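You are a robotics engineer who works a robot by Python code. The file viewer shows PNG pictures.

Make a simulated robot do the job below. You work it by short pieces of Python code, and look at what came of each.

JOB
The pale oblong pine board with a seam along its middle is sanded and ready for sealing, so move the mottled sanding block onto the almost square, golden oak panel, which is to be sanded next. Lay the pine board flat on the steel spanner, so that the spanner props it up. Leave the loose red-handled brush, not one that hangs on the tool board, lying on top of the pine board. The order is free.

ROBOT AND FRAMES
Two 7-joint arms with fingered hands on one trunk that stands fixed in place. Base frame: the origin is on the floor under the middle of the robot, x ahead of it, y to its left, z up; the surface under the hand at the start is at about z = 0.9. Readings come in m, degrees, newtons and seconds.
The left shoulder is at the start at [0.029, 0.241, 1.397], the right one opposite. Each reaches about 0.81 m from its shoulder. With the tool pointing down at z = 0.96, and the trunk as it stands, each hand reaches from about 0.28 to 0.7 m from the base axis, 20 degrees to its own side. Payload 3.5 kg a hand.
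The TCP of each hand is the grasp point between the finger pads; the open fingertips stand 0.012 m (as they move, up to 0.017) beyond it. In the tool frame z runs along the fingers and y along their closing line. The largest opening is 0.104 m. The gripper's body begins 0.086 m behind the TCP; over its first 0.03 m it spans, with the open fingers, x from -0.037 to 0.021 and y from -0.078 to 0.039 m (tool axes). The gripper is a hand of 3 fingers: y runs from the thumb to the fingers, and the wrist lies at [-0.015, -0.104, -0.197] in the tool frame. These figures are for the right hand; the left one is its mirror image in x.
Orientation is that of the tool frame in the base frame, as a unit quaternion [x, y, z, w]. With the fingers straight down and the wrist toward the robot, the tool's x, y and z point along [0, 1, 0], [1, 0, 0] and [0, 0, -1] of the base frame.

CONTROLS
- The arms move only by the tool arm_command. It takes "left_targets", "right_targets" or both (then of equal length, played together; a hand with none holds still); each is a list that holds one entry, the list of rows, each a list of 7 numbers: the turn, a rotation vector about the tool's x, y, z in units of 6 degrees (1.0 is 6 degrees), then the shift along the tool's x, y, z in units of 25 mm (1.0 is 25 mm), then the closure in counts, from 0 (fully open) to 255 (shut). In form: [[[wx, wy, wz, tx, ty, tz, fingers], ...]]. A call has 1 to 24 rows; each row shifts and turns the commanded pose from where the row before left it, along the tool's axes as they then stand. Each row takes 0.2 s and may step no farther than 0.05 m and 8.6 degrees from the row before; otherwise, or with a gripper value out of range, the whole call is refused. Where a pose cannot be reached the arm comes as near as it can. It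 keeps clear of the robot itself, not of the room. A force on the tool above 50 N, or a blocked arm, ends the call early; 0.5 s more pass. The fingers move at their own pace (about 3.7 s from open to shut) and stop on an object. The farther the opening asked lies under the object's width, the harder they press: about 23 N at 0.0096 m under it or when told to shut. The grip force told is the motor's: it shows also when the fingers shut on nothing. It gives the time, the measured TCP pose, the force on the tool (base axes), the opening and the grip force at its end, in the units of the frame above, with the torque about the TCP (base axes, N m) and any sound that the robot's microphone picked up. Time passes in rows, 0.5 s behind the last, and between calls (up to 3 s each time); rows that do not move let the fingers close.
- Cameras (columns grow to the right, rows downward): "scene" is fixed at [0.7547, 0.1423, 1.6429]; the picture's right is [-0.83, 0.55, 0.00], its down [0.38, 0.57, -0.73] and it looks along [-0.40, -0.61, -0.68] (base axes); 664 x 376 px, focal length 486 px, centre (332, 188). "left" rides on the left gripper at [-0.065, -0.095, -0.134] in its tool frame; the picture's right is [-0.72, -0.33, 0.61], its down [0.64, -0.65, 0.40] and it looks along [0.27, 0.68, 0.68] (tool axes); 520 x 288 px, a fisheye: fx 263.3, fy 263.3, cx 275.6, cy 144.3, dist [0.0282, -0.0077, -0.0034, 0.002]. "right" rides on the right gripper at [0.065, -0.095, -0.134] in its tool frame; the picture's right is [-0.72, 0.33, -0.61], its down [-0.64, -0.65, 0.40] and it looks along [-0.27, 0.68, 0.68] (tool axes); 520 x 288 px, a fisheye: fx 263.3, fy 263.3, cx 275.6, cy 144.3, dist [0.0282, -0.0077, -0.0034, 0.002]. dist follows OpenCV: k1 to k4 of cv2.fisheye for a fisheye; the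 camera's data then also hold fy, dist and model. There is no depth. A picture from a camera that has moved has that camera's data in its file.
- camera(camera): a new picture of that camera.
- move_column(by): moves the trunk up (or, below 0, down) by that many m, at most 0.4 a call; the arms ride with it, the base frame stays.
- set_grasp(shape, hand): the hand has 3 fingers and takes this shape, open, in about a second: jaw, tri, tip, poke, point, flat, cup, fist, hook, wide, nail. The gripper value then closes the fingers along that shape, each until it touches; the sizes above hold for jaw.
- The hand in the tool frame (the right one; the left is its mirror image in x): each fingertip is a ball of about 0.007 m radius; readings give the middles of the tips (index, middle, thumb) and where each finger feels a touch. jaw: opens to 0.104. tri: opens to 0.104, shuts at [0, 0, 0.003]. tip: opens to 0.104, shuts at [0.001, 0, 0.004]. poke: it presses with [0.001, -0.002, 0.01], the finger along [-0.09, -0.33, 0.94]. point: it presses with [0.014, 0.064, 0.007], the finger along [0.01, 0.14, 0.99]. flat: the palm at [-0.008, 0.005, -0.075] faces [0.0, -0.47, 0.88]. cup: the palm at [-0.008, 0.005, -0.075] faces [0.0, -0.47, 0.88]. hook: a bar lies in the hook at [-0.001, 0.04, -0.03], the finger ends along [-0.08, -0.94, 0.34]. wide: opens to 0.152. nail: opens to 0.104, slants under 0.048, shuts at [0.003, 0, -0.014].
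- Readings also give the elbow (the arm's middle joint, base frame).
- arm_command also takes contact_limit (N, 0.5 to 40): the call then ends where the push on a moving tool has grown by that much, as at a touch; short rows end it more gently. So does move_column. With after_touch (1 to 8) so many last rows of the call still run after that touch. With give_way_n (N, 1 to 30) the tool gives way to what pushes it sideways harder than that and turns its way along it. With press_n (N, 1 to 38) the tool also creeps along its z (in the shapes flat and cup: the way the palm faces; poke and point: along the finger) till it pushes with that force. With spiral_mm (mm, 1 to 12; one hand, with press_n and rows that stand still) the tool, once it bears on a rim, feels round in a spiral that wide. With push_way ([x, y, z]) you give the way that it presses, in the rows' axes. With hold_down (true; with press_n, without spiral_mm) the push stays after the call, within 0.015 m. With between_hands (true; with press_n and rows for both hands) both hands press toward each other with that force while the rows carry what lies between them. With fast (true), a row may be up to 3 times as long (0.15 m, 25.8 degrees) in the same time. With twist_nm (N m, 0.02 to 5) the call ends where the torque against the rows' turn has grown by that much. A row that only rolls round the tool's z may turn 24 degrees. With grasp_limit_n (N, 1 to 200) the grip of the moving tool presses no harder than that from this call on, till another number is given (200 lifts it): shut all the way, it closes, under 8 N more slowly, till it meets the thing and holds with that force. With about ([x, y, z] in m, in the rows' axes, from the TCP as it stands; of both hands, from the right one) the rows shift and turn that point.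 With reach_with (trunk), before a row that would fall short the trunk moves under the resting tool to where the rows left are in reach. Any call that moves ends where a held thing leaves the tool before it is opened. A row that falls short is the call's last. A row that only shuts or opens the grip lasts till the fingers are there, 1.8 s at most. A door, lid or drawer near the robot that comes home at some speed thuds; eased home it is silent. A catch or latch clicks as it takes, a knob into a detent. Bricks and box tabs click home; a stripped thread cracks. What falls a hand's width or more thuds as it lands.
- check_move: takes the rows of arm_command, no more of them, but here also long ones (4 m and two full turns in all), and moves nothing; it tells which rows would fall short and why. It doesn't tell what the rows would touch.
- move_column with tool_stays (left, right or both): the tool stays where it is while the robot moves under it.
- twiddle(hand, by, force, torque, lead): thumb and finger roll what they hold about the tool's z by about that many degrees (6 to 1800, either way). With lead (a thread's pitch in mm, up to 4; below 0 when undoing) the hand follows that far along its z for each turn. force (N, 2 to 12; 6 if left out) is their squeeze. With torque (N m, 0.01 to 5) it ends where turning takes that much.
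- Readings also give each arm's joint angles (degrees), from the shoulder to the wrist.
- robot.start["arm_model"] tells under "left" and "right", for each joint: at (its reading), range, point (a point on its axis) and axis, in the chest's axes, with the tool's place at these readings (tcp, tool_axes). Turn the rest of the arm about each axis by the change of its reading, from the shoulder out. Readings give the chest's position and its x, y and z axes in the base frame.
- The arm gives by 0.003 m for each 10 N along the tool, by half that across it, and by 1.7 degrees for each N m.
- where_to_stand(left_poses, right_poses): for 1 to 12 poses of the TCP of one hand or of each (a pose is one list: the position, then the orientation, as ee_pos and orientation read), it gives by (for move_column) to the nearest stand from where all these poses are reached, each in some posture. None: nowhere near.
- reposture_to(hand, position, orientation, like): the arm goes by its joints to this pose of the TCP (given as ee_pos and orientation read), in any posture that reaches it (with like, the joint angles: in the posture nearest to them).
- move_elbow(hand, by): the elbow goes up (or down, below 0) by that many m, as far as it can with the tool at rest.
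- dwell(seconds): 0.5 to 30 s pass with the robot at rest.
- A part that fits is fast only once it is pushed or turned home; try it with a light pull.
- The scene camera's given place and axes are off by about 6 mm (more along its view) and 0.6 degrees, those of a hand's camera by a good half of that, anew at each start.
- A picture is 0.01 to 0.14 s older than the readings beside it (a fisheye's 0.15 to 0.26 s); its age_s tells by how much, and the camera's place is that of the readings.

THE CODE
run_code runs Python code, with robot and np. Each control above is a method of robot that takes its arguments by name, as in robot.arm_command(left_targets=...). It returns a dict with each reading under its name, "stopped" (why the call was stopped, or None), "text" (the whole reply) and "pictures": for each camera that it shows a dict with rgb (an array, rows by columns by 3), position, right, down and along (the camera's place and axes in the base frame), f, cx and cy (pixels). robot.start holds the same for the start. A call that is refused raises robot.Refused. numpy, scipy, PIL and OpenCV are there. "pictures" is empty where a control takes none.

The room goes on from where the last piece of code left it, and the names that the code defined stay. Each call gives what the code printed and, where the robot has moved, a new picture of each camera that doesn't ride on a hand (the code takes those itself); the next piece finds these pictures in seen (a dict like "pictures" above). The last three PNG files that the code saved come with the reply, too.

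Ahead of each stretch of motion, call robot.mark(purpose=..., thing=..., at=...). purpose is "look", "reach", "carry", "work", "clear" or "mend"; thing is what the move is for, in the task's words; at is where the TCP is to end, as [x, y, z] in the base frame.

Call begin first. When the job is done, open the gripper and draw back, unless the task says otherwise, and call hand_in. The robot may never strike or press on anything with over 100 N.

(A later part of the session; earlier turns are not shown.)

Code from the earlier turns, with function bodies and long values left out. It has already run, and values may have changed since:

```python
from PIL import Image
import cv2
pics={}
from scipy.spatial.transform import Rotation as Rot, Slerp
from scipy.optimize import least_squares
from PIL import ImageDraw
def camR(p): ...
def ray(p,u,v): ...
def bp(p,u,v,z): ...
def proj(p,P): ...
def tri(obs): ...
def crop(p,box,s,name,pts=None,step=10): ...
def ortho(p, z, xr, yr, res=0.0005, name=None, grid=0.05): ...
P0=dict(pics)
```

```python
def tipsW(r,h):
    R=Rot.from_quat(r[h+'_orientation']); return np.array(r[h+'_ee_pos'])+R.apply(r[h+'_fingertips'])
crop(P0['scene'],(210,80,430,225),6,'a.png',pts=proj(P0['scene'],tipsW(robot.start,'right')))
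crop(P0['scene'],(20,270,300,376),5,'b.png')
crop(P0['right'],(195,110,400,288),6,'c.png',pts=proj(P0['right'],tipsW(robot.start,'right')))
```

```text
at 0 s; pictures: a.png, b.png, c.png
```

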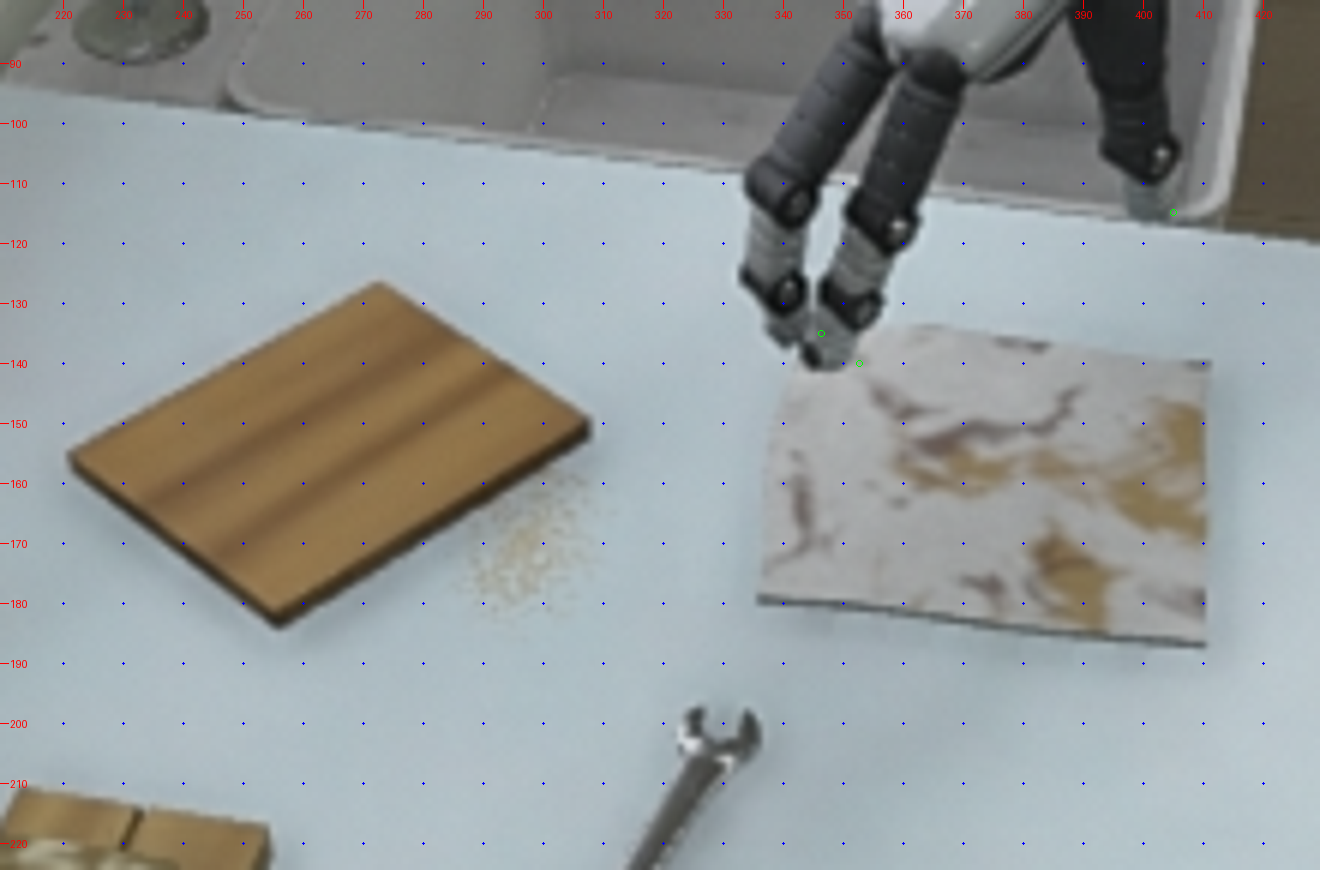

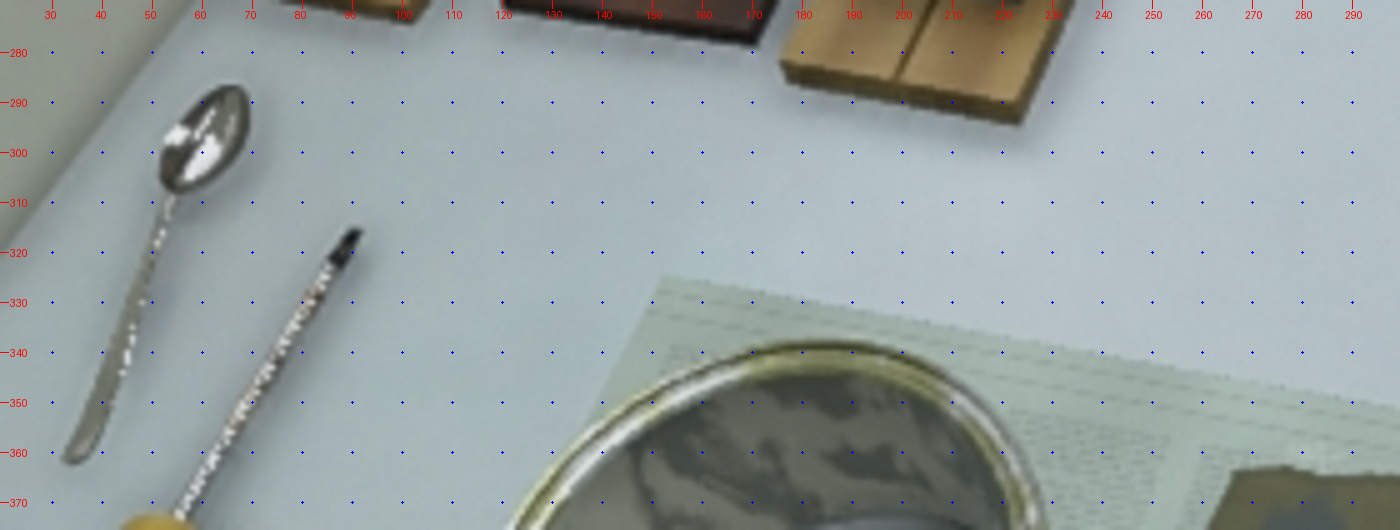

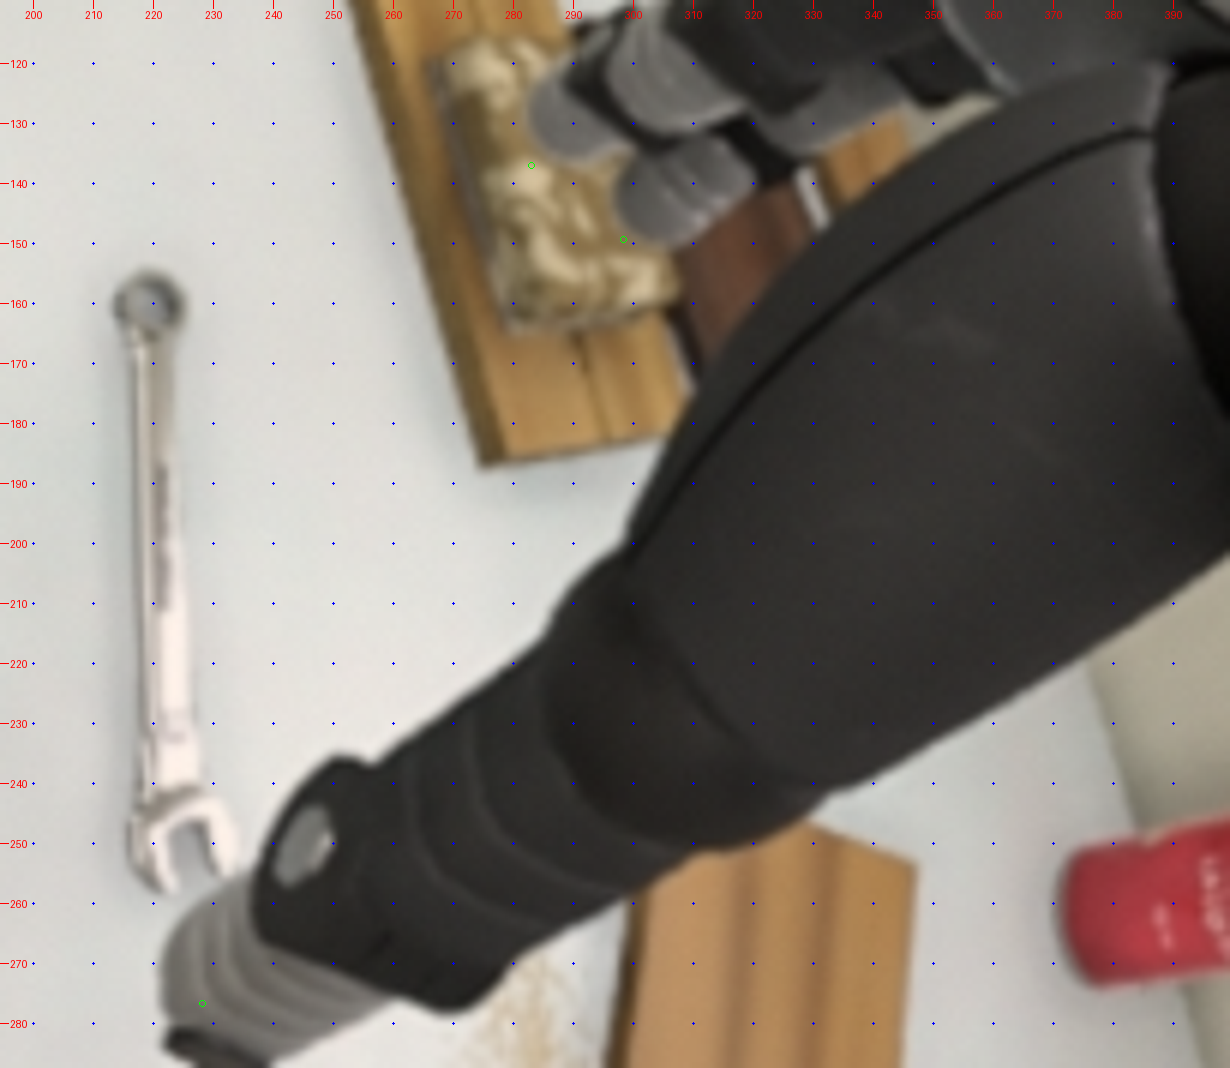

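```python
S0=robot.start
views={'s0':('scene',P0['scene']),'r0':('right',P0['right']),'l0':('left',P0['left'])}
OBS={
'A':{'s0':(370.3,364.2),'r0':(116.3,59.7),'l0':(384,168)},
'B':{'s0':(152,324.3),'r0':(274.3,81.2),'l0':(395.3,7.8)},
'ring':{'s0':(298.6,251.3),'r0':(219.6,160.0),'l0':(502.4,68.3)},
'hole':{'s0':(362.4,247.5),'r0':(155.6,179.2)},
'C1b':{'s0':(223.7,294.5),'r0':(251.2,106.3),'l0':(433,31.7)},
'C1t':{'s0':(223.0,289.4),'r0':(255.3,102.5),'l0':(431.6,26.2)},
'C2t':{'s0':(175.3,281.5),'r0':(286,106.3)},
'C4t':{'s0':(254.2,217.2),'r0':(278.8,186.3)},
'C4b':{'s0':(255,222.3),'r0':(274.2,187.7)},
'S1':{'s0':(198.5,285.4),'r0':(271.5,104.5),'l0':(430,10.7)},
'S2':{'s0':(233,214.0),'r0':(295.8,183.5)},
'sd':{'s0':(91,315.3),'r0':(304.7,84.3)},
'oak1':{'s0':(220.6,155.3),'r0':(347.3,253.6)},
'spoon':{'s0':(34,362),'r0':(303.2,61.8)},
'rag':{'s0':(266,363.8),'r0':(195.3,56.7),'l0':(377,83.3)},
'spot':{'s0':(366,277.2),'r0':(138.5,138.5),'l0':(486.5,148)},
'j1':{'s0':(326,197.3),'r0':(232,254.5)},
'j2':{'s0':(334,197.8),'r0':(223,258)},
}
T=tipsW(S0,'right')
KNOWN=[('s0',T[0],(347.3,137.3),1.0),('s0',T[1],(341,133),1.2),('s0',T[2],(400,112.3),1.2),
       ('r0',T[0],(290,128.5),2.5),('r0',T[1],(305,143),2.5),('r0',T[2],(233,272),4)]
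TABLE=['A','B','C1b','C4b']; BTOP=['C1t','C2t','C4t','S1','S2']
def corr(p,d):
    R=camR(p); q=dict(p); R2=R@Rot.from_rotvec(d[3:6]).as_matrix()
    q['position']=np.array(p['position'])+R@d[:3]; q['right'],q['down'],q['along']=R2.T; return q
CAL={}
def bundle(ztab=(0.9,0.01),verbose=True):
    names=list(OBS); cams=['scene','right','left']
    X0=np.array([tri([(views[v][1],*uv) for v,uv in OBS[n].items()])[0] for n in names])
    def unpack(x): return {c:x[6*i:6*i+6] for i,c in enumerate(cams)},x[18],x[19],x[20:].reshape(-1,3)
    def res(x):
        D,zt,zb,X=unpack(x); V={v:corr(p,D[c]) for v,(c,p) in views.items()}; r=[]
        for v in V:
            idx=[i for i,n in enumerate(names) if v in OBS[n]]
            if idx: r+=list(((proj(V[v],X[idx])-np.array([OBS[names[i]][v] for i in idx]))/0.6).ravel())
        for v,Pk,uv,s in KNOWN: r+=list((proj(V[v],Pk)[0]-uv)/s)
        for c in cams:
            k=1 if c=='scene' else 0.6
            r+=list(D[c][:3]/(k*np.array([.005,.005,.008])))+list(D[c][3:]/(k*np.radians(.5)))
        for n in TABLE: r.append((X[names.index(n),2]-zt)/0.0005)
        for n in BTOP: r.append((X[names.index(n),2]-zb)/0.0005)
        r.append((zt-ztab[0])/ztab[1])
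        return np.array(r)
    s=least_squares(res,np.r_[np.zeros(18),.9,.915,X0.ravel()],x_scale=0.01,loss='soft_l1')
    D,zt,zb,X=unpack(s.x); CAL.update(D)
    sd=np.sqrt(np.diag(np.linalg.inv(s.jac.T@s.jac)))
    V={v:corr(p,D[c]) for v,(c,p) in views.items()}
    if verbose:
        print('cost',s.cost,'zt',zt,sd[18],'zb',zb)
        for c in cams: print(c,D[c][:3]*1000,np.degrees(D[c][3:]))
        for i,n in enumerate(names): print(n,X[i],(sd[20+3*i:23+3*i]*1000).round(1),{v:(proj(V[v],X[i])[0]-uv).round(1).tolist() for v,uv in OBS[n].items()})
        for v,Pk,uv,_ in KNOWN: print(v,(proj(V[v],Pk)[0]-uv).round(1))
    return dict(zip(names,X)),zt,zb,V
PT,zt,zb,V=bundle()
crop(P0['left'],(200,100,360,288),6,'a.png',pts=np.r_[proj(P0['left'],tipsW(S0,'left')),proj(V['l0'],tipsW(S0,'left'))])
print(proj(P0['left'],tipsW(S0,'left')),proj(V['l0'],tipsW(S0,'left')))
crop(P0['scene'],(400,220,520,330),8,'b.png',pts=proj(V['s0'],tipsW(S0,'left')))
```

```text
cost 7.559111993580325 zt 0.8990947565631251 0.0031114975817752924 zb 0.9143436435324324
scene [ 4.9917  2.2841 -0.6468] [-0.1398  0.2743 -0.1139]
right [-3.7589  3.9251  4.0625] [-0.336  -0.1632  0.0308]
left [ 1.0092  1.6897 -5.4525] [-0.0645  0.0787  0.2287]
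A [ 0.4899 -0.1296  0.899 ] [2.1 2.2 3.1] {'s0': [0.0, -0.3], 'r0': [0.0, -0.1], 'l0': [-0.2, -0.0]}
B [ 0.7592 -0.3923  0.8991] [3.7 2.8 3.2] {'s0': [0.2, 0.3], 'r0': [0.4, 0.2], 'l0': [-0.0, -0.1]}
ring [ 0.4704 -0.3881  0.906 ] [1.9 2.1 3.2] {'s0': [-0.1, -0.1], 'r0': [0.2, -0.2], 'l0': [0.1, 0.4]}
hole [ 0.3658 -0.3227  0.9141] [1.6 1.7 3.1] {'s0': [-0.2, -0.1], 'r0': [-0.1, -0.0]}
C1b [ 0.6317 -0.3809  0.8991] [2.8 2.4 3.1] {'s0': [0.0, 0.2], 'r0': [-0.0, 0.1], 'l0': [0.1, -0.1]}
C1t [ 0.631  -0.3808  0.9145] [2.8 2.4 3.1] {'s0': [-0.2, 0.2], 'r0': [-0.3, 0.4], 'l0': [0.0, -0.0]}
C2t [ 0.6955 -0.4445  0.9143] [3.3 2.9 3.1] {'s0': [-0.1, -0.1], 'r0': [-0.2, -0.0]}
C4t [ 0.503  -0.5087  0.9142] [2.2 2.9 3.1] {'s0': [0.3, -0.1], 'r0': [0.4, -0.2]}
C4b [ 0.5039 -0.5082  0.8991] [2.2 2.9 3.1] {'s0': [0.0, 0.2], 'r0': [0.1, 0.1]}
S1 [ 0.6638 -0.4132  0.9144] [3.  2.6 3.1] {'s0': [-0.1, -0.0], 'r0': [0.0, 0.2], 'l0': [-0.1, 0.2]}
S2 [ 0.5356 -0.5412  0.9143] [2.4 3.2 3.1] {'s0': [0.1, -0.2], 'r0': [0.1, -0.2]}
sd [ 0.8412 -0.4645  0.9046] [4.5 3.8 4.1] {'s0': [-0.1, -0.2], 'r0': [-0.4, -0.0]}
oak1 [ 0.4771 -0.7361  0.91  ] [2.6 5.4 4. ] {'s0': [-0.0, -0.1], 'r0': [-0.1, -0.0]}
spoon [ 0.9394 -0.4293  0.9007] [5.4 4.1 4.5] {'s0': [0.0, 0.0], 'r0': [0.0, 0.0]}
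rag [ 0.63   -0.2217  0.8999] [2.8 2.2 3.3] {'s0': [0.1, 0.0], 'r0': [0.1, 0.1], 'l0': [-0.1, -0.0]}
spot [ 0.4002 -0.2637  0.9107] [1.6 1.7 3. ] {'s0': [-0.0, 0.2], 'r0': [-0.1, -0.1], 'l0': [0.2, -0.2]}
j1 [ 0.3436 -0.4854  0.9045] [1.7 2.7 3.7] {'s0': [-0.0, -0.0], 'r0': [-0.0, -0.0]}
j2 [ 0.3303 -0.474   0.9053] [1.7 2.6 3.8] {'s0': [-0.0, -0.0], 'r0': [-0.0, -0.0]}
s0 [0.2 0.4]
s0 [ 0.2 -0.5]
s0 [0.  0.3]
r0 [-1.3  1.9]
r0 [-0.9  0.2]
r0 [1.2 0.8]
[[266.846  134.35  ]
 [251.8136 147.1514]
 [322.3898 272.1318]] [[265.4433 132.3105]
 [250.8562 144.9146]
 [319.3723 264.9009]]
at 0 s; pictures: a.png, b.png
```

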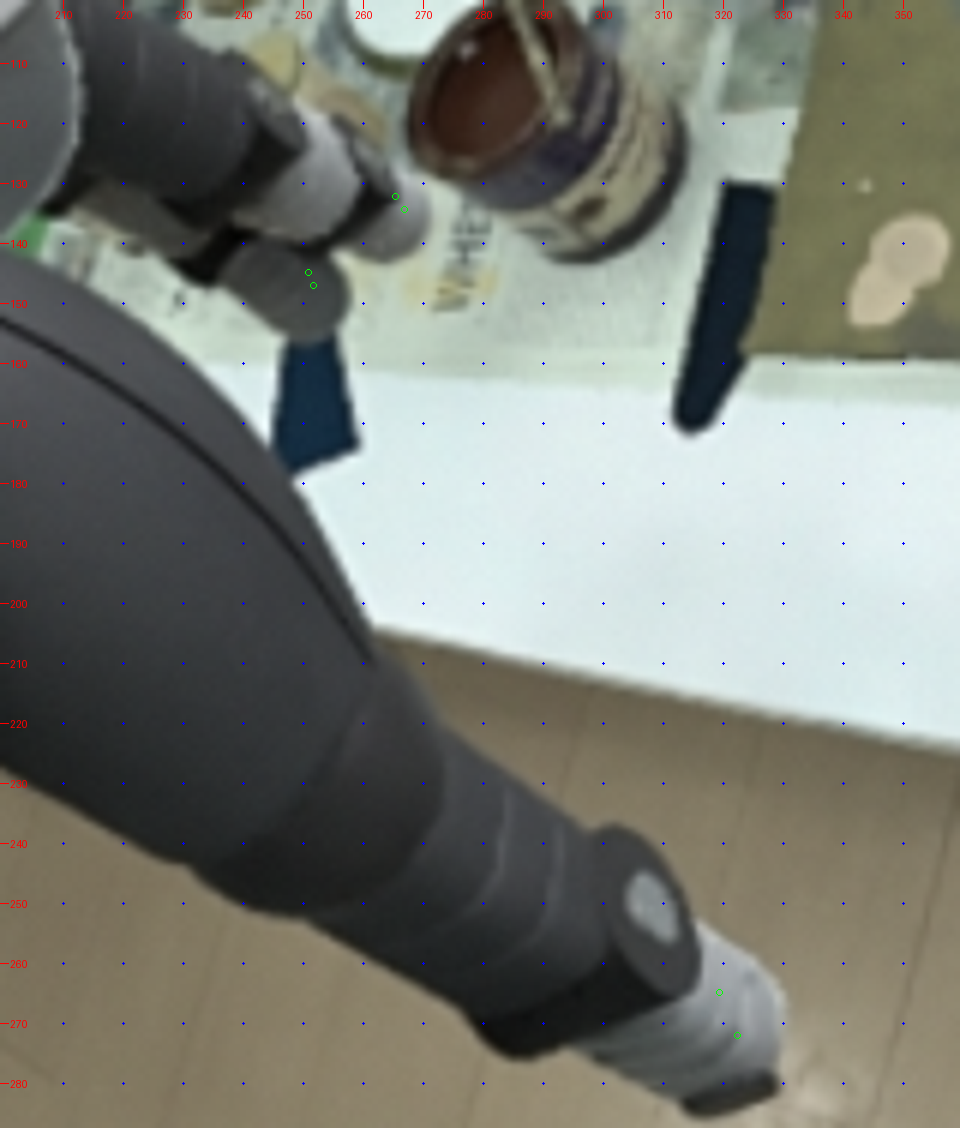

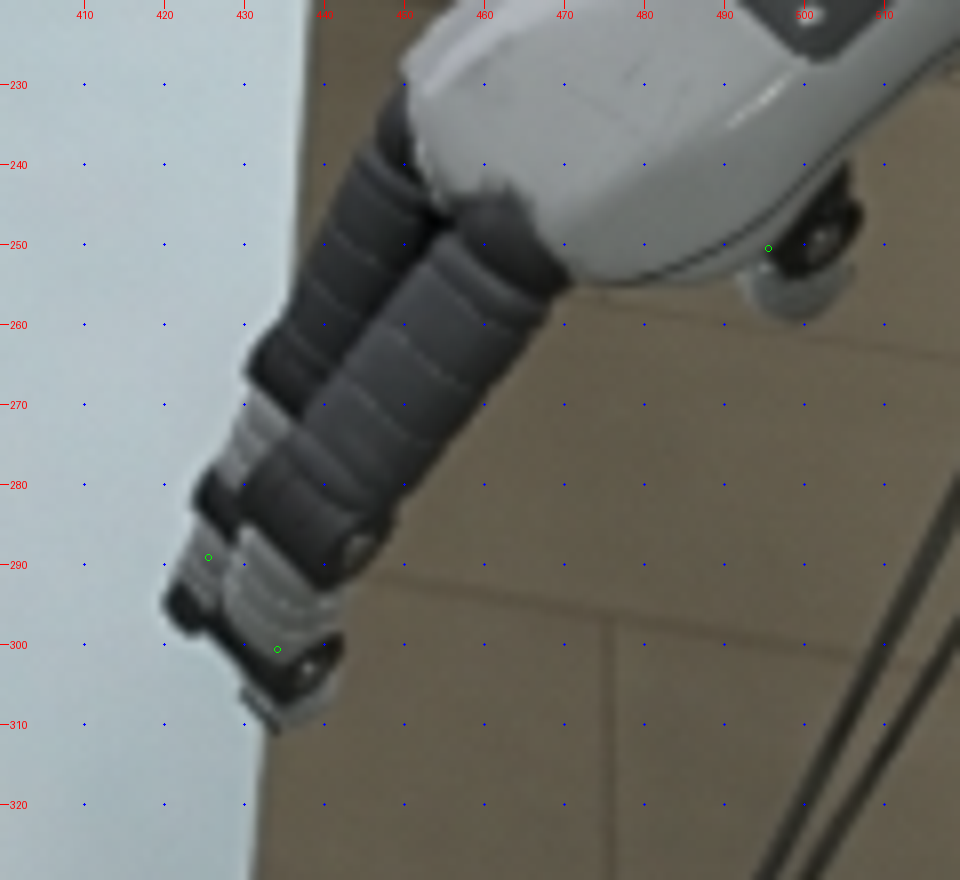

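```python
TL=tipsW(S0,'left')
KNOWN+= [('s0',TL[2],(498.5,253.3),2.0),('s0',TL[1],(435.3,304.3),2.0),('l0',TL[0],(263.5,135.5),2.5),('l0',TL[1],(250,148.5),2.5),('l0',TL[2],(320,270),4)]
OBS.update({'K1':{'s0':(224,270.3),'r0':(265.3,119.5),'l0':(450,19.2)},'K4':{'s0':(242,229.5),'r0':(278.5,165.3),'l0':(500.3,14)}})
PT,zt,zb,V=bundle(ztab=(0.9,0.004))
s=V['s0']
print('board',[bp(s,*uv,zb) for uv in [(223.0,289.4),(175.3,281.5),(212.5,210.3),(254.2,217.2)]])
print('blockbottom',[bp(s,*uv,zb) for uv in [(224,270.3),(190.5,264.8),(242,229.5)]])
print('dark bottom',[bp(s,*uv,zt) for uv in [(170.7,278.8),(201.3,216.7),(120,271.5)]])
print('dark top',[bp(s,*uv,zt+.01) for uv in [(170,275.5),(200.7,213.5),(118.7,268.3),(155.3,207.5)]])
oak=np.array([bp(s,*uv,zt+.011) for uv in [(220.6,155.3),(255.7,181),(308,149),(272.5,126)]]);print('oak',oak,oak.mean(0), bp(s,255.8,184.5,zt))
ims=[ortho(V[v],zt+0.007,(0.30,0.52),(-0.52,-0.13),0.0003,grid=0.02) for v in ['s0','r0']]
im=Image.new('RGB',(ims[0].width,ims[0].height*2)); im.paste(ims[0],(0,0)); im.paste(ims[1],(0,ims[0].height)); im.save('a.png')
rows=[]
for z in [0.932,0.938,0.944]:
    rows.append(np.hstack([np.array(ortho(V[v],z,(0.52,0.68),(-0.56,-0.40),0.0004,grid=0.02)) for v in ['s0','r0','l0']]))
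Image.fromarray(np.vstack(rows)).save('b.png')
```

```text
cost 11.19123379324658 zt 0.9016923784336207 0.002357402434301975 zb 0.9168263621126821
scene [ 4.188  -0.0142  6.7473] [-0.2146  0.3406 -0.0774]
right [-3.7055  4.0778  5.8351] [-0.3338 -0.118   0.0945]
left [ 1.1266 -0.4333 -5.0634] [-0.0716  0.2896  0.2961]
A [ 0.4891 -0.1321  0.9016] [1.6 1.4 2.4] {'s0': [0.0, -0.2], 'r0': [0.0, -0.1], 'l0': [-0.1, 0.0]}
B [ 0.7556 -0.3929  0.9017] [2.9 2.5 2.4] {'s0': [0.2, 0.3], 'r0': [0.5, 0.3], 'l0': [-0.1, 0.0]}
ring [ 0.4693 -0.3884  0.9086] [1.7 1.9 2.6] {'s0': [-0.1, -0.2], 'r0': [0.3, -0.2], 'l0': [0.0, 0.6]}
hole [ 0.3658 -0.3233  0.9165] [1.5 1.5 2.6] {'s0': [-0.2, -0.1], 'r0': [-0.1, -0.0]}
C1b [ 0.6293 -0.3814  0.9017] [2.2 2.1 2.4] {'s0': [-0.0, 0.1], 'r0': [0.0, 0.1], 'l0': [0.0, 0.1]}
C1t [ 0.6286 -0.3813  0.917 ] [2.2 2.1 2.4] {'s0': [-0.2, 0.1], 'r0': [-0.2, 0.4], 'l0': [-0.0, 0.1]}
C2t [ 0.6924 -0.4443  0.9168] [2.6 2.6 2.5] {'s0': [-0.1, -0.1], 'r0': [-0.2, -0.0]}
C4t [ 0.5015 -0.5077  0.9167] [2.  2.6 2.5] {'s0': [0.4, -0.1], 'r0': [0.4, -0.3]}
C4b [ 0.5024 -0.5072  0.9017] [2.  2.6 2.4] {'s0': [0.0, 0.1], 'r0': [0.1, 0.1]}
S1 [ 0.6611 -0.4135  0.9169] [2.4 2.3 2.4] {'s0': [-0.1, -0.1], 'r0': [0.1, 0.2], 'l0': [-0.1, 0.4]}
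S2 [ 0.5338 -0.5399  0.9167] [2.1 2.8 2.5] {'s0': [0.2, -0.2], 'r0': [0.1, -0.3]}
sd [ 0.8368 -0.4644  0.9072] [3.5 3.4 3.4] {'s0': [-0.1, -0.2], 'r0': [-0.4, -0.0]}
oak1 [ 0.4756 -0.7329  0.9122] [2.4 4.8 3.5] {'s0': [-0.1, -0.1], 'r0': [-0.1, -0.0]}
spoon [ 0.9341 -0.4296  0.9035] [4.1 3.6 3.8] {'s0': [0.0, 0.0], 'r0': [0.0, 0.0]}
rag [ 0.6278 -0.2236  0.9026] [2.2 1.7 2.6] {'s0': [0.1, 0.0], 'r0': [0.1, 0.1], 'l0': [-0.1, 0.0]}
spot [ 0.3999 -0.265   0.9132] [1.4 1.4 2.4] {'s0': [-0.0, 0.1], 'r0': [-0.1, -0.1], 'l0': [0.2, -0.1]}
j1 [ 0.3436 -0.4844  0.9069] [1.7 2.5 3.2] {'s0': [-0.0, -0.0], 'r0': [-0.0, -0.0]}
j2 [ 0.3305 -0.4732  0.9076] [1.7 2.4 3.3] {'s0': [-0.1, -0.0], 'r0': [-0.1, -0.0]}
K1 [ 0.6097 -0.4175  0.9183] [2.2 2.3 2.6] {'s0': [-0.1, 0.1], 'r0': [-0.4, -0.1], 'l0': [0.3, -0.4]}
K4 [ 0.5385 -0.4881  0.9184] [2.1 2.5 2.8] {'s0': [0.2, 0.6], 'r0': [0.0, 0.1], 'l0': [0.1, -0.5]}
s0 [0.3 0.6]
s0 [ 0.2 -0.2]
s0 [0.5 0.3]
r0 [-1.5  1.6]
r0 [-1.  0.]
r0 [0.6 2.1]
s0 [-1. -1.]
s0 [ 0.3 -1. ]
l0 [ 0.8 -0.7]
l0 [-0.3 -1.1]
l0 [-1.6 -1.7]
board [array([ 0.6282, -0.3814,  0.9168]), array([ 0.6923, -0.444 ,  0.9168]), array([ 0.565 , -0.5723,  0.9168]), array([ 0.5023, -0.5077,  0.9168])]
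blockbottom [array([ 0.6092, -0.4189,  0.9168]), array([ 0.6555, -0.4645,  0.9168]), array([ 0.5377, -0.4911,  0.9168])]
dark bottom [array([ 0.696 , -0.4667,  0.9017]), array([ 0.5879, -0.5828,  0.9017]), array([ 0.7688, -0.5346,  0.9017])]
dark top [array([ 0.6952, -0.4663,  0.9117]), array([ 0.5876, -0.5822,  0.9117]), array([ 0.7684, -0.5341,  0.9117]), array([ 0.6597, -0.6503,  0.9117])]
oak [[ 0.4759 -0.7319  0.9127]
 [ 0.4482 -0.6075  0.9127]
 [ 0.2931 -0.6398  0.9127]
 [ 0.3194 -0.7669  0.9127]] [ 0.3842 -0.6865  0.9127] [ 0.4488 -0.6084  0.9017]
at 0 s; pictures: a.png, b.png
```

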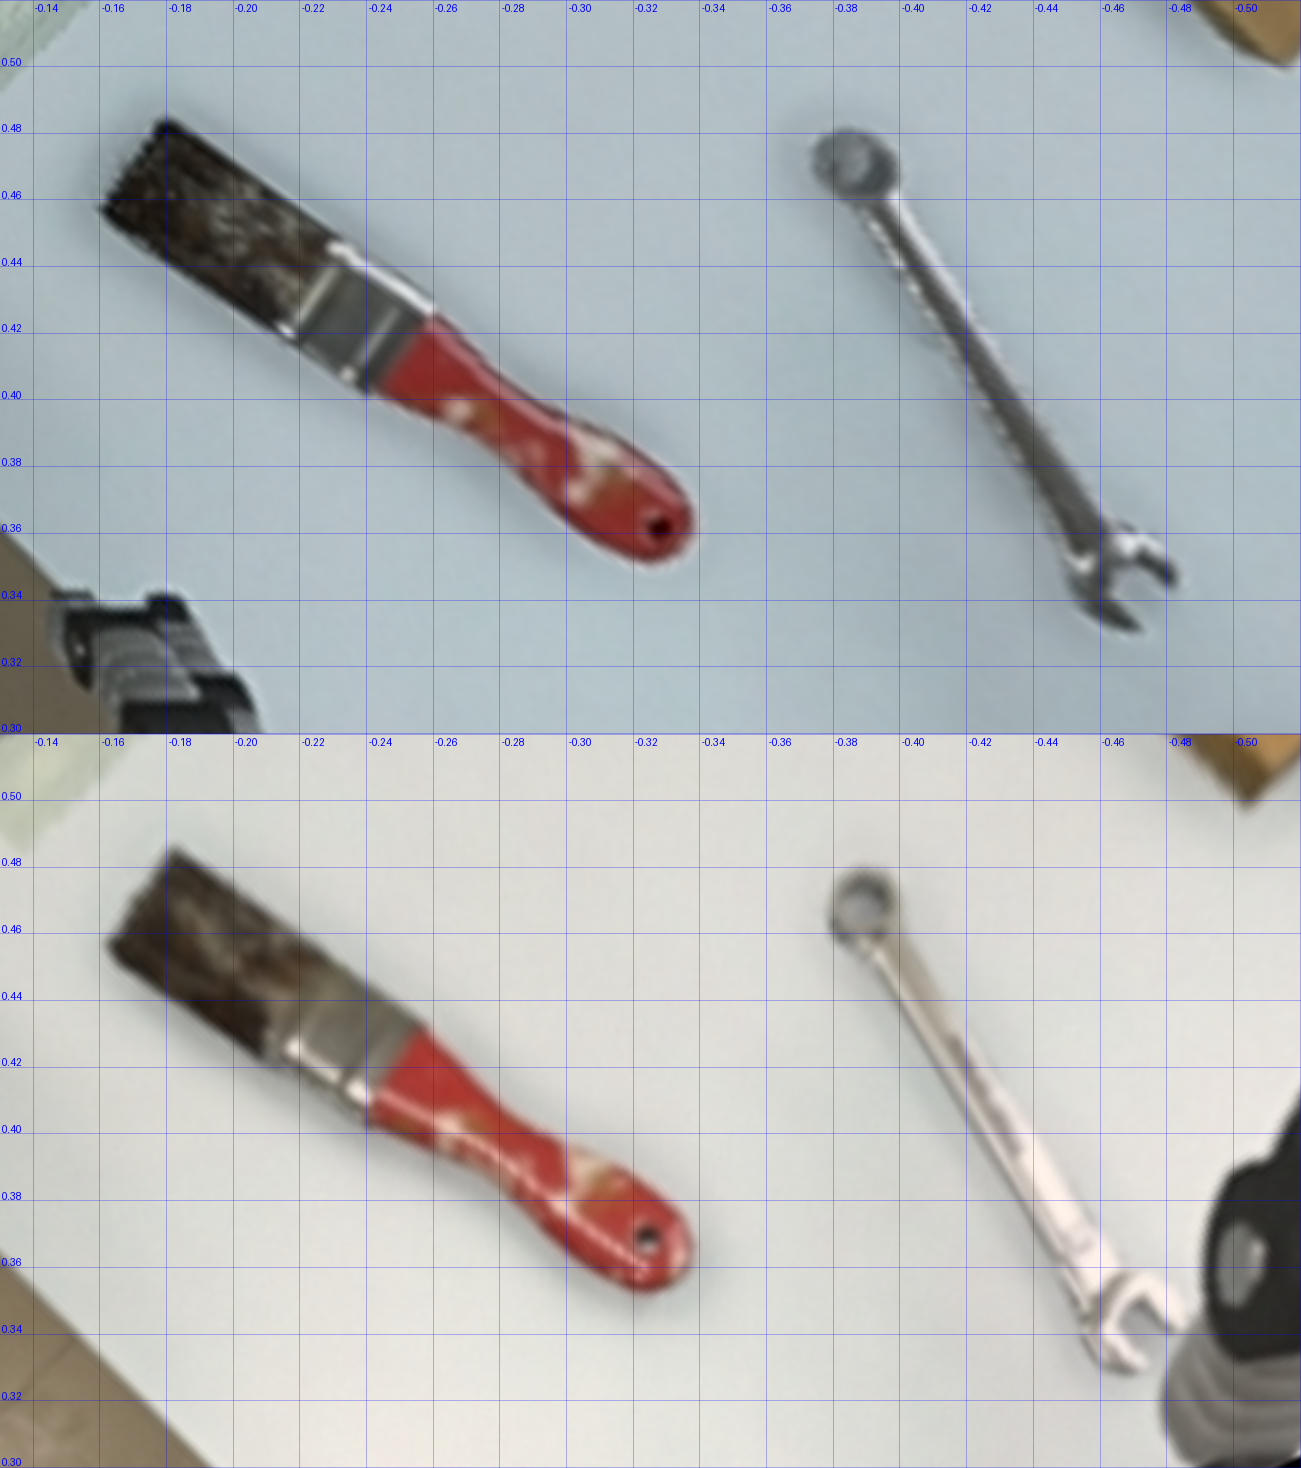

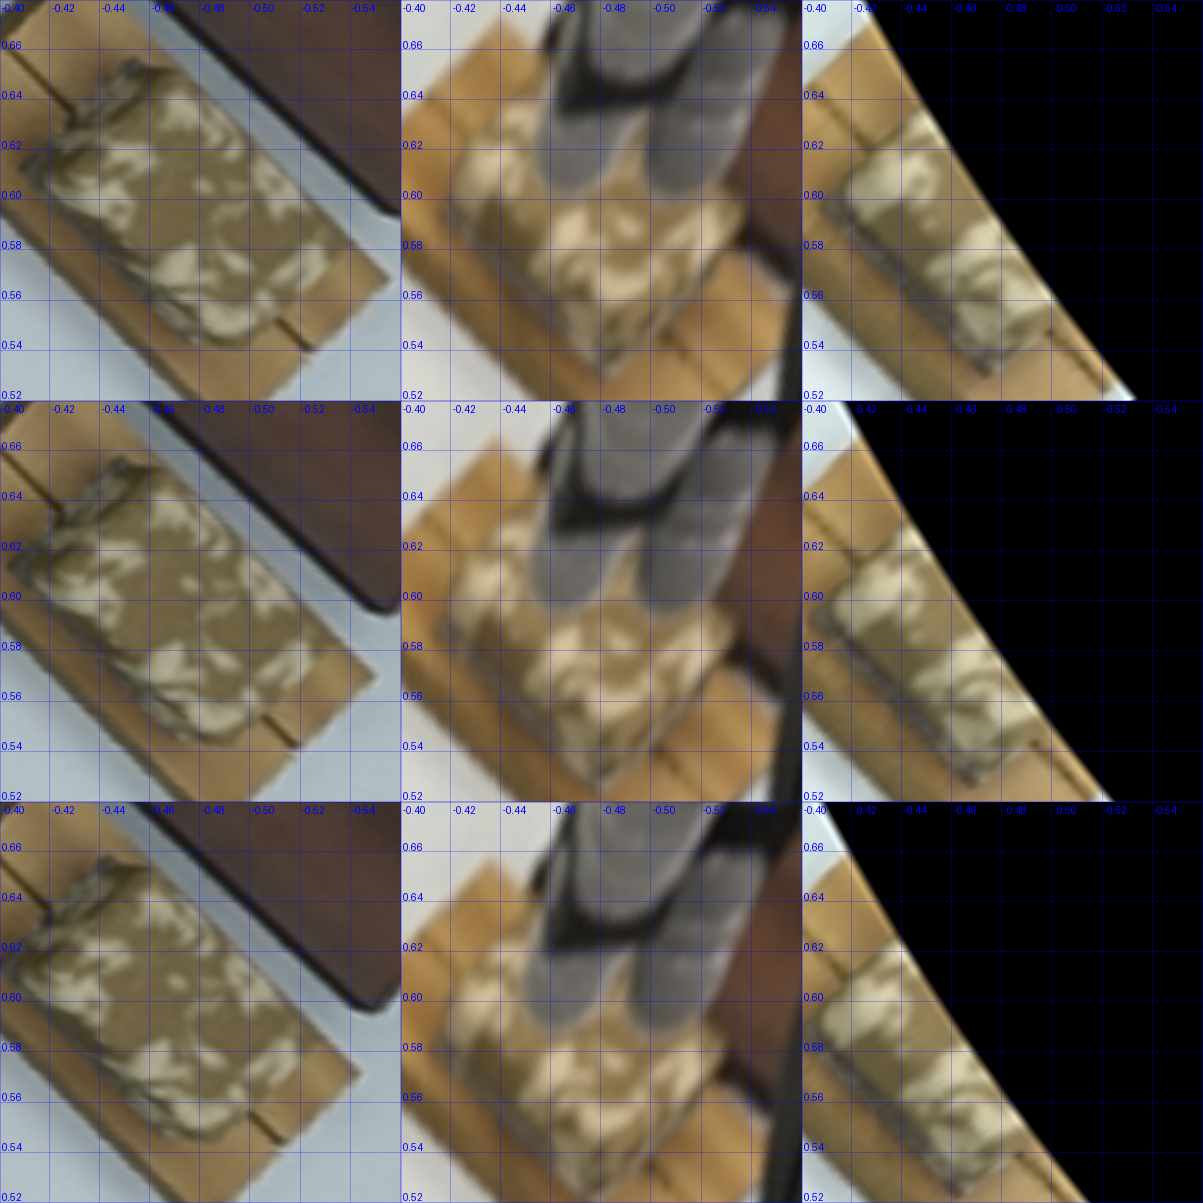

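```python
def Rtool(yaw,lean=0):
    R0=Rot.from_matrix(np.array([[0,1,0],[1,0,0],[0,0,-1]]).T)
    return Rot.from_euler('z',yaw,degrees=True)*R0*Rot.from_euler('x',lean,degrees=True)
ST={'r':S0}
def cur(): r=ST['r']; return np.array(r['right_ee_pos']),Rot.from_quat(r['right_orientation'])
def torows(poses,start=None):
    p,R=start or cur(); rows=[]
    for q,Q,g in poses:
        w=np.degrees((R.inv()*Q).as_rotvec())/6; t=R.inv().apply(np.array(q)-p)/0.025
        rows.append([float(a) for a in [*w,*t,g]]); p,R=np.array(q),Q
    return rows
def pose(p,R): return [float(a) for a in [*p,*R.as_quat()]]
keys={'block':([0.597,-0.477,0.932],Rtool(-45)),'oak':([0.384,-0.687,0.928],Rtool(-60)),'board':([0.597,-0.476,0.913],Rtool(-45)),
 'span':([0.406,-0.43,0.92],Rtool(-57.5)),'brush':([0.42,-0.24,0.913],Rtool(-33)),'boardup':([0.597,-0.476,1.02],Rtool(-45))}
for k,(p,R) in keys.items():
    print(k,robot.check_move(right_targets=[torows([(p,R,0)])])['text'])
print(robot.where_to_stand(right_poses=[pose(*v) for v in keys.values()])['text'])
AM=S0['arm_model']['right']
pts=np.array(AM['point']);print(np.linalg.norm(pts[3]-pts[1]),np.linalg.norm(pts[5]-pts[3]))
```

```text
block every row is in reach
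right fingertips at the last pose, as now bent (base frame): [[0.643, -0.514, 0.93], [0.631, -0.527, 0.929], [0.556, -0.436, 0.931]]
oak every row is in reach
right fingertips at the last pose, as now bent (base frame): [[0.418, -0.735, 0.926], [0.404, -0.744, 0.925], [0.355, -0.636, 0.927]]
board right hand would fall short: row 1 (row 1: the arm is stretched; short by 0.005 m and 1.0 degrees; the last pose is in reach with the trunk moved by -0.1 m; with reach_with the robot looks for a place from which the rows are in reach)
right fingertips at the last pose, as now bent (base frame): [[0.643, -0.513, 0.911], [0.631, -0.526, 0.91], [0.556, -0.435, 0.912]]
span every row is in reach
right fingertips at the last pose, as now bent (base frame): [[0.443, -0.476, 0.918], [0.429, -0.486, 0.917], [0.375, -0.381, 0.919]]
brush every row is in reach
right fingertips at the last pose, as now bent (base frame): [[0.473, -0.267, 0.91], [0.464, -0.282, 0.909], [0.371, -0.208, 0.911]]
boardup every row is in reach
right fingertips at the last pose, as now bent (base frame): [[0.643, -0.513, 1.018], [0.631, -0.526, 1.017], [0.556, -0.435, 1.019]]
by: -0.2
0.3029862868183971 0.27993031275658586
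at 0 s; pictures: scene
```

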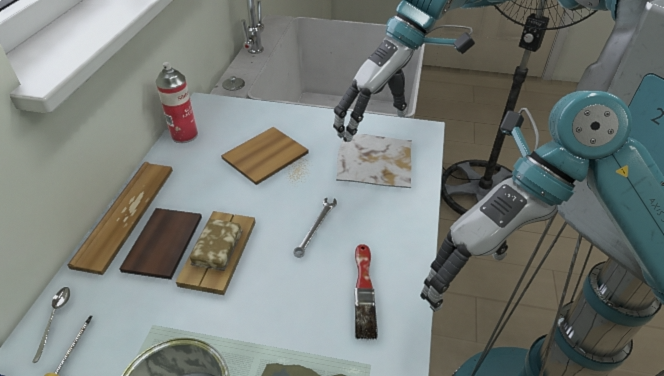

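```python
from scipy.special import comb
def bez(ctrl,R1,g,vmax=0.04,wmax=7.0,start=None,nmin=3,rspan=(0,1),g0=None,ease=(True,True)):
    p0,R0=start or cur(); C=np.array([p0]+[np.array(c,float) for c in ctrl]); n=len(C)-1
    t=np.linspace(0,1,400); B=sum(comb(n,i)*((1-t)**(n-i)*t**i)[:,None]*C[i] for i in range(n+1))
    L=np.r_[0,np.cumsum(np.linalg.norm(np.diff(B,axis=0),axis=1))]
    sl=Slerp([0,1],Rot.concatenate([R0,R1]))
    for N in range(nmin,25):
        k=np.arange(N)+.5; v=np.ones(N)
        if ease[0]: v=np.minimum(v,(k+.3)/2.8)
        if ease[1]: v=np.minimum(v,(N-k+.3)/3.2)
        s=np.cumsum(v)/v.sum(); a=np.clip((s-rspan[0])/(rspan[1]-rspan[0]),0,1)
        if np.diff(np.r_[0,s]).max()*L[-1]<=vmax and np.diff(np.r_[0,a]).max()*np.degrees((R0.inv()*R1).magnitude())<=wmax: break
    return [(np.array([np.interp(si*L[-1],L,B[:,j]) for j in range(3)]),sl(ai),g if g0 is None else g0+(g-g0)*si) for si,ai in zip(s,a)]
def show(r):
    R=Rot.from_quat(r['right_orientation']).as_matrix()
    print('t',r['t'],'stop',r['stopped'],'pos',r['right_ee_pos'],'yaw %.1f'%np.degrees(np.arctan2(R[1,1],R[0,1])),'z',R[:,2],'F',r['right_force'],'T',r['right_torque'],'w',r['right_grip_width'],'gf',r['right_finger_force'],'tips',r['right_fingertips'])
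    print('   ',[l for l in r['text'].split('\n') if not l.startswith(('left_','chest','trunk','t:','right_ee','right_ori','right_force:','right_torque:','right_grip','right_finger_force','right_shape','right_fingertips'))])
def go(poses,**kw):
    r=robot.arm_command(right_targets=[torows(poses)],**kw); ST['r']=r; show(r); return r
def chk(poses): print(robot.check_move(right_targets=[torows(poses)])['text'])
def snap(c,name):
    p=robot.camera(camera=c)['pictures'][c]; views[name]=(c,p); return corr(p,CAL[c])
robot.mark(purpose='reach',thing='mottled sanding block',at=[0.597,-0.477,0.932])
r=robot.move_column(by=-0.07); ST['r']=r; print(r['text'])
path=bez([[0.55,-0.46,1.07],[0.597,-0.477,0.985]],Rtool(-45),35,g0=0)
c=robot.check_move(right_targets=[torows(path)]); print(c['text'])
if c['text'].startswith('every row'):
    r1=go(path)
    p=snap('right','r1'); s1=snap('scene','s1')
    crop(p,(0,0,520,288),3,'a.png',pts=proj(p,np.array(list(PT.values()))),step=20)
```

```text
t: 1.4
left_ee_pos: [0.4034, -0.0724, 1.0766]
left_orientation: [0.706, 0.708, 0.0, 0.0]
left_force: [-0.8, -0.5, -0.3]
left_torque: [-0.02, 0.0, 0.0]
left_grip_width: 0.1035
left_finger_force: 0.2
left_shape: jaw
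left_fingertips: [[-0.0059, 0.0578, 0.003], [0.0118, 0.0597, 0.0039], [-0.0004, -0.0587, 0.0017]]
left_joint angles: [69.5, 0.5, -79.6, 105.0, 30.7, -107.8, 88.4]
left_elbow: [0.3179, 0.2184, 1.2101]
right_ee_pos: [0.3118, -0.3836, 1.0822]
right_orientation: [0.706, 0.708, 0.0, 0.001]
right_force: [0.1, 0.6, -0.3]
right_torque: [0.0, 0.0, -0.01]
right_grip_width: 0.1036
right_finger_force: 0.0
right_shape: jaw
right_fingertips: [[0.0062, 0.0588, 0.0038], [-0.011, 0.0598, 0.0035], [0.0003, -0.0589, 0.0015]]
right_joint angles: [-26.3, 49.8, 37.9, 143.7, 54.0, -83.8, 22.4]
right_elbow: [-0.0303, -0.4811, 1.1571]
trunk travel left (down, up): [-0.422, 0.332]
chest position: [0.0176, -0.0008, 1.3275]
chest axes: [[0.9987, 0.0, -0.0505], [0.0, 1.0, -0.0001], [0.0505, 0.0001, 0.9987]]
every row is in reach
right fingertips at the last pose, as now bent (base frame): [[0.642, -0.514, 0.98], [0.631, -0.527, 0.979], [0.555, -0.436, 0.981]]
t 4.0 stop None pos [0.5972, -0.4778, 0.9851] yaw -44.8 z [-0.0026  0.0011 -1.    ] F [-0.6, -0.7, -0.4] T [-0.02, -0.02, 0.04] w 0.0898 gf 0.0 tips [[0.0058, 0.052, 0.0039], [-0.0114, 0.0515, 0.0041], [0.0004, -0.0532, 0.0026]]
    ['right_joint angles: [46.4, 34.5, -22.2, 62.8, 13.7, -73.3, 47.7]', 'right_elbow: [0.2341, -0.4022, 1.1611]', "right joints allow a turn about the tool's z of: [40.0, -70.0]"]
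at 4 s; pictures: scene, a.png
```

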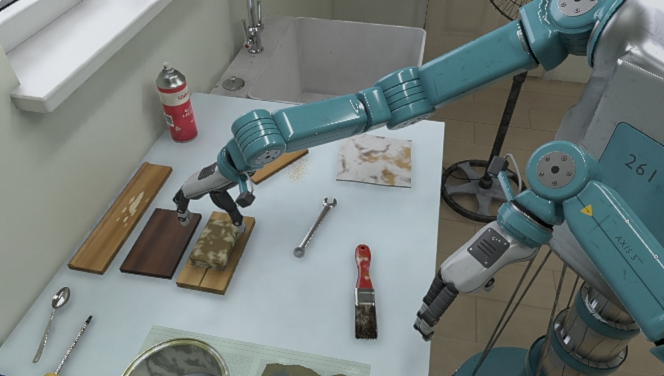

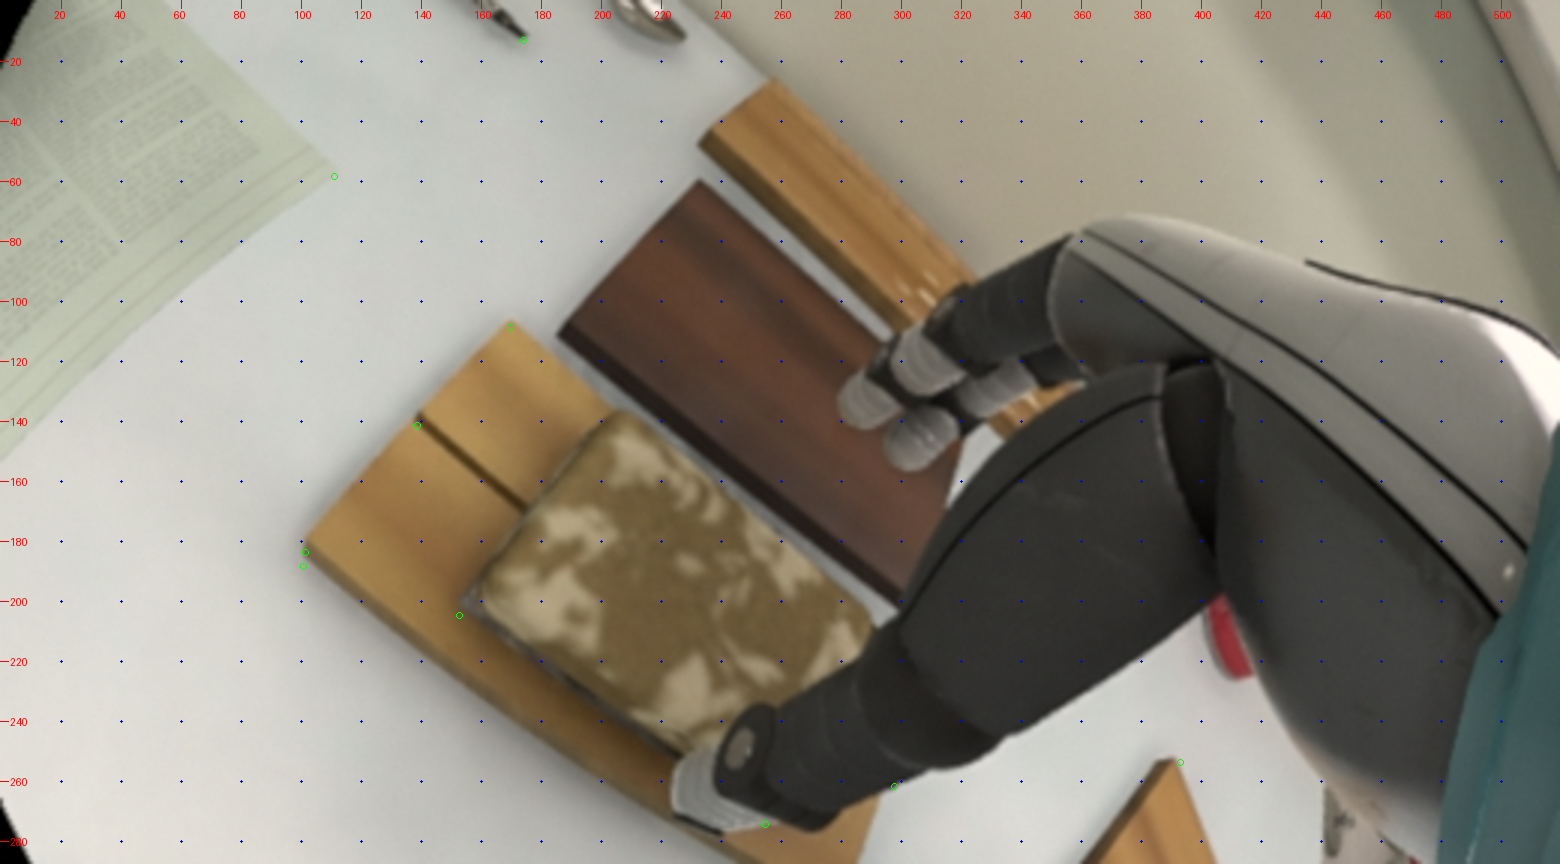

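```python
crop(p,(90,0,330,220),6,'a.png',pts=proj(p,tipsW(r1,'right')))
crop(s1,(160,170,270,300),9,'b.png',pts=proj(s1,tipsW(r1,'right')))
crop(p,(200,200,440,288),6,'c.png',pts=proj(p,tipsW(r1,'right')))
```

```text
at 4 s; pictures: a.png, b.png, c.png
```

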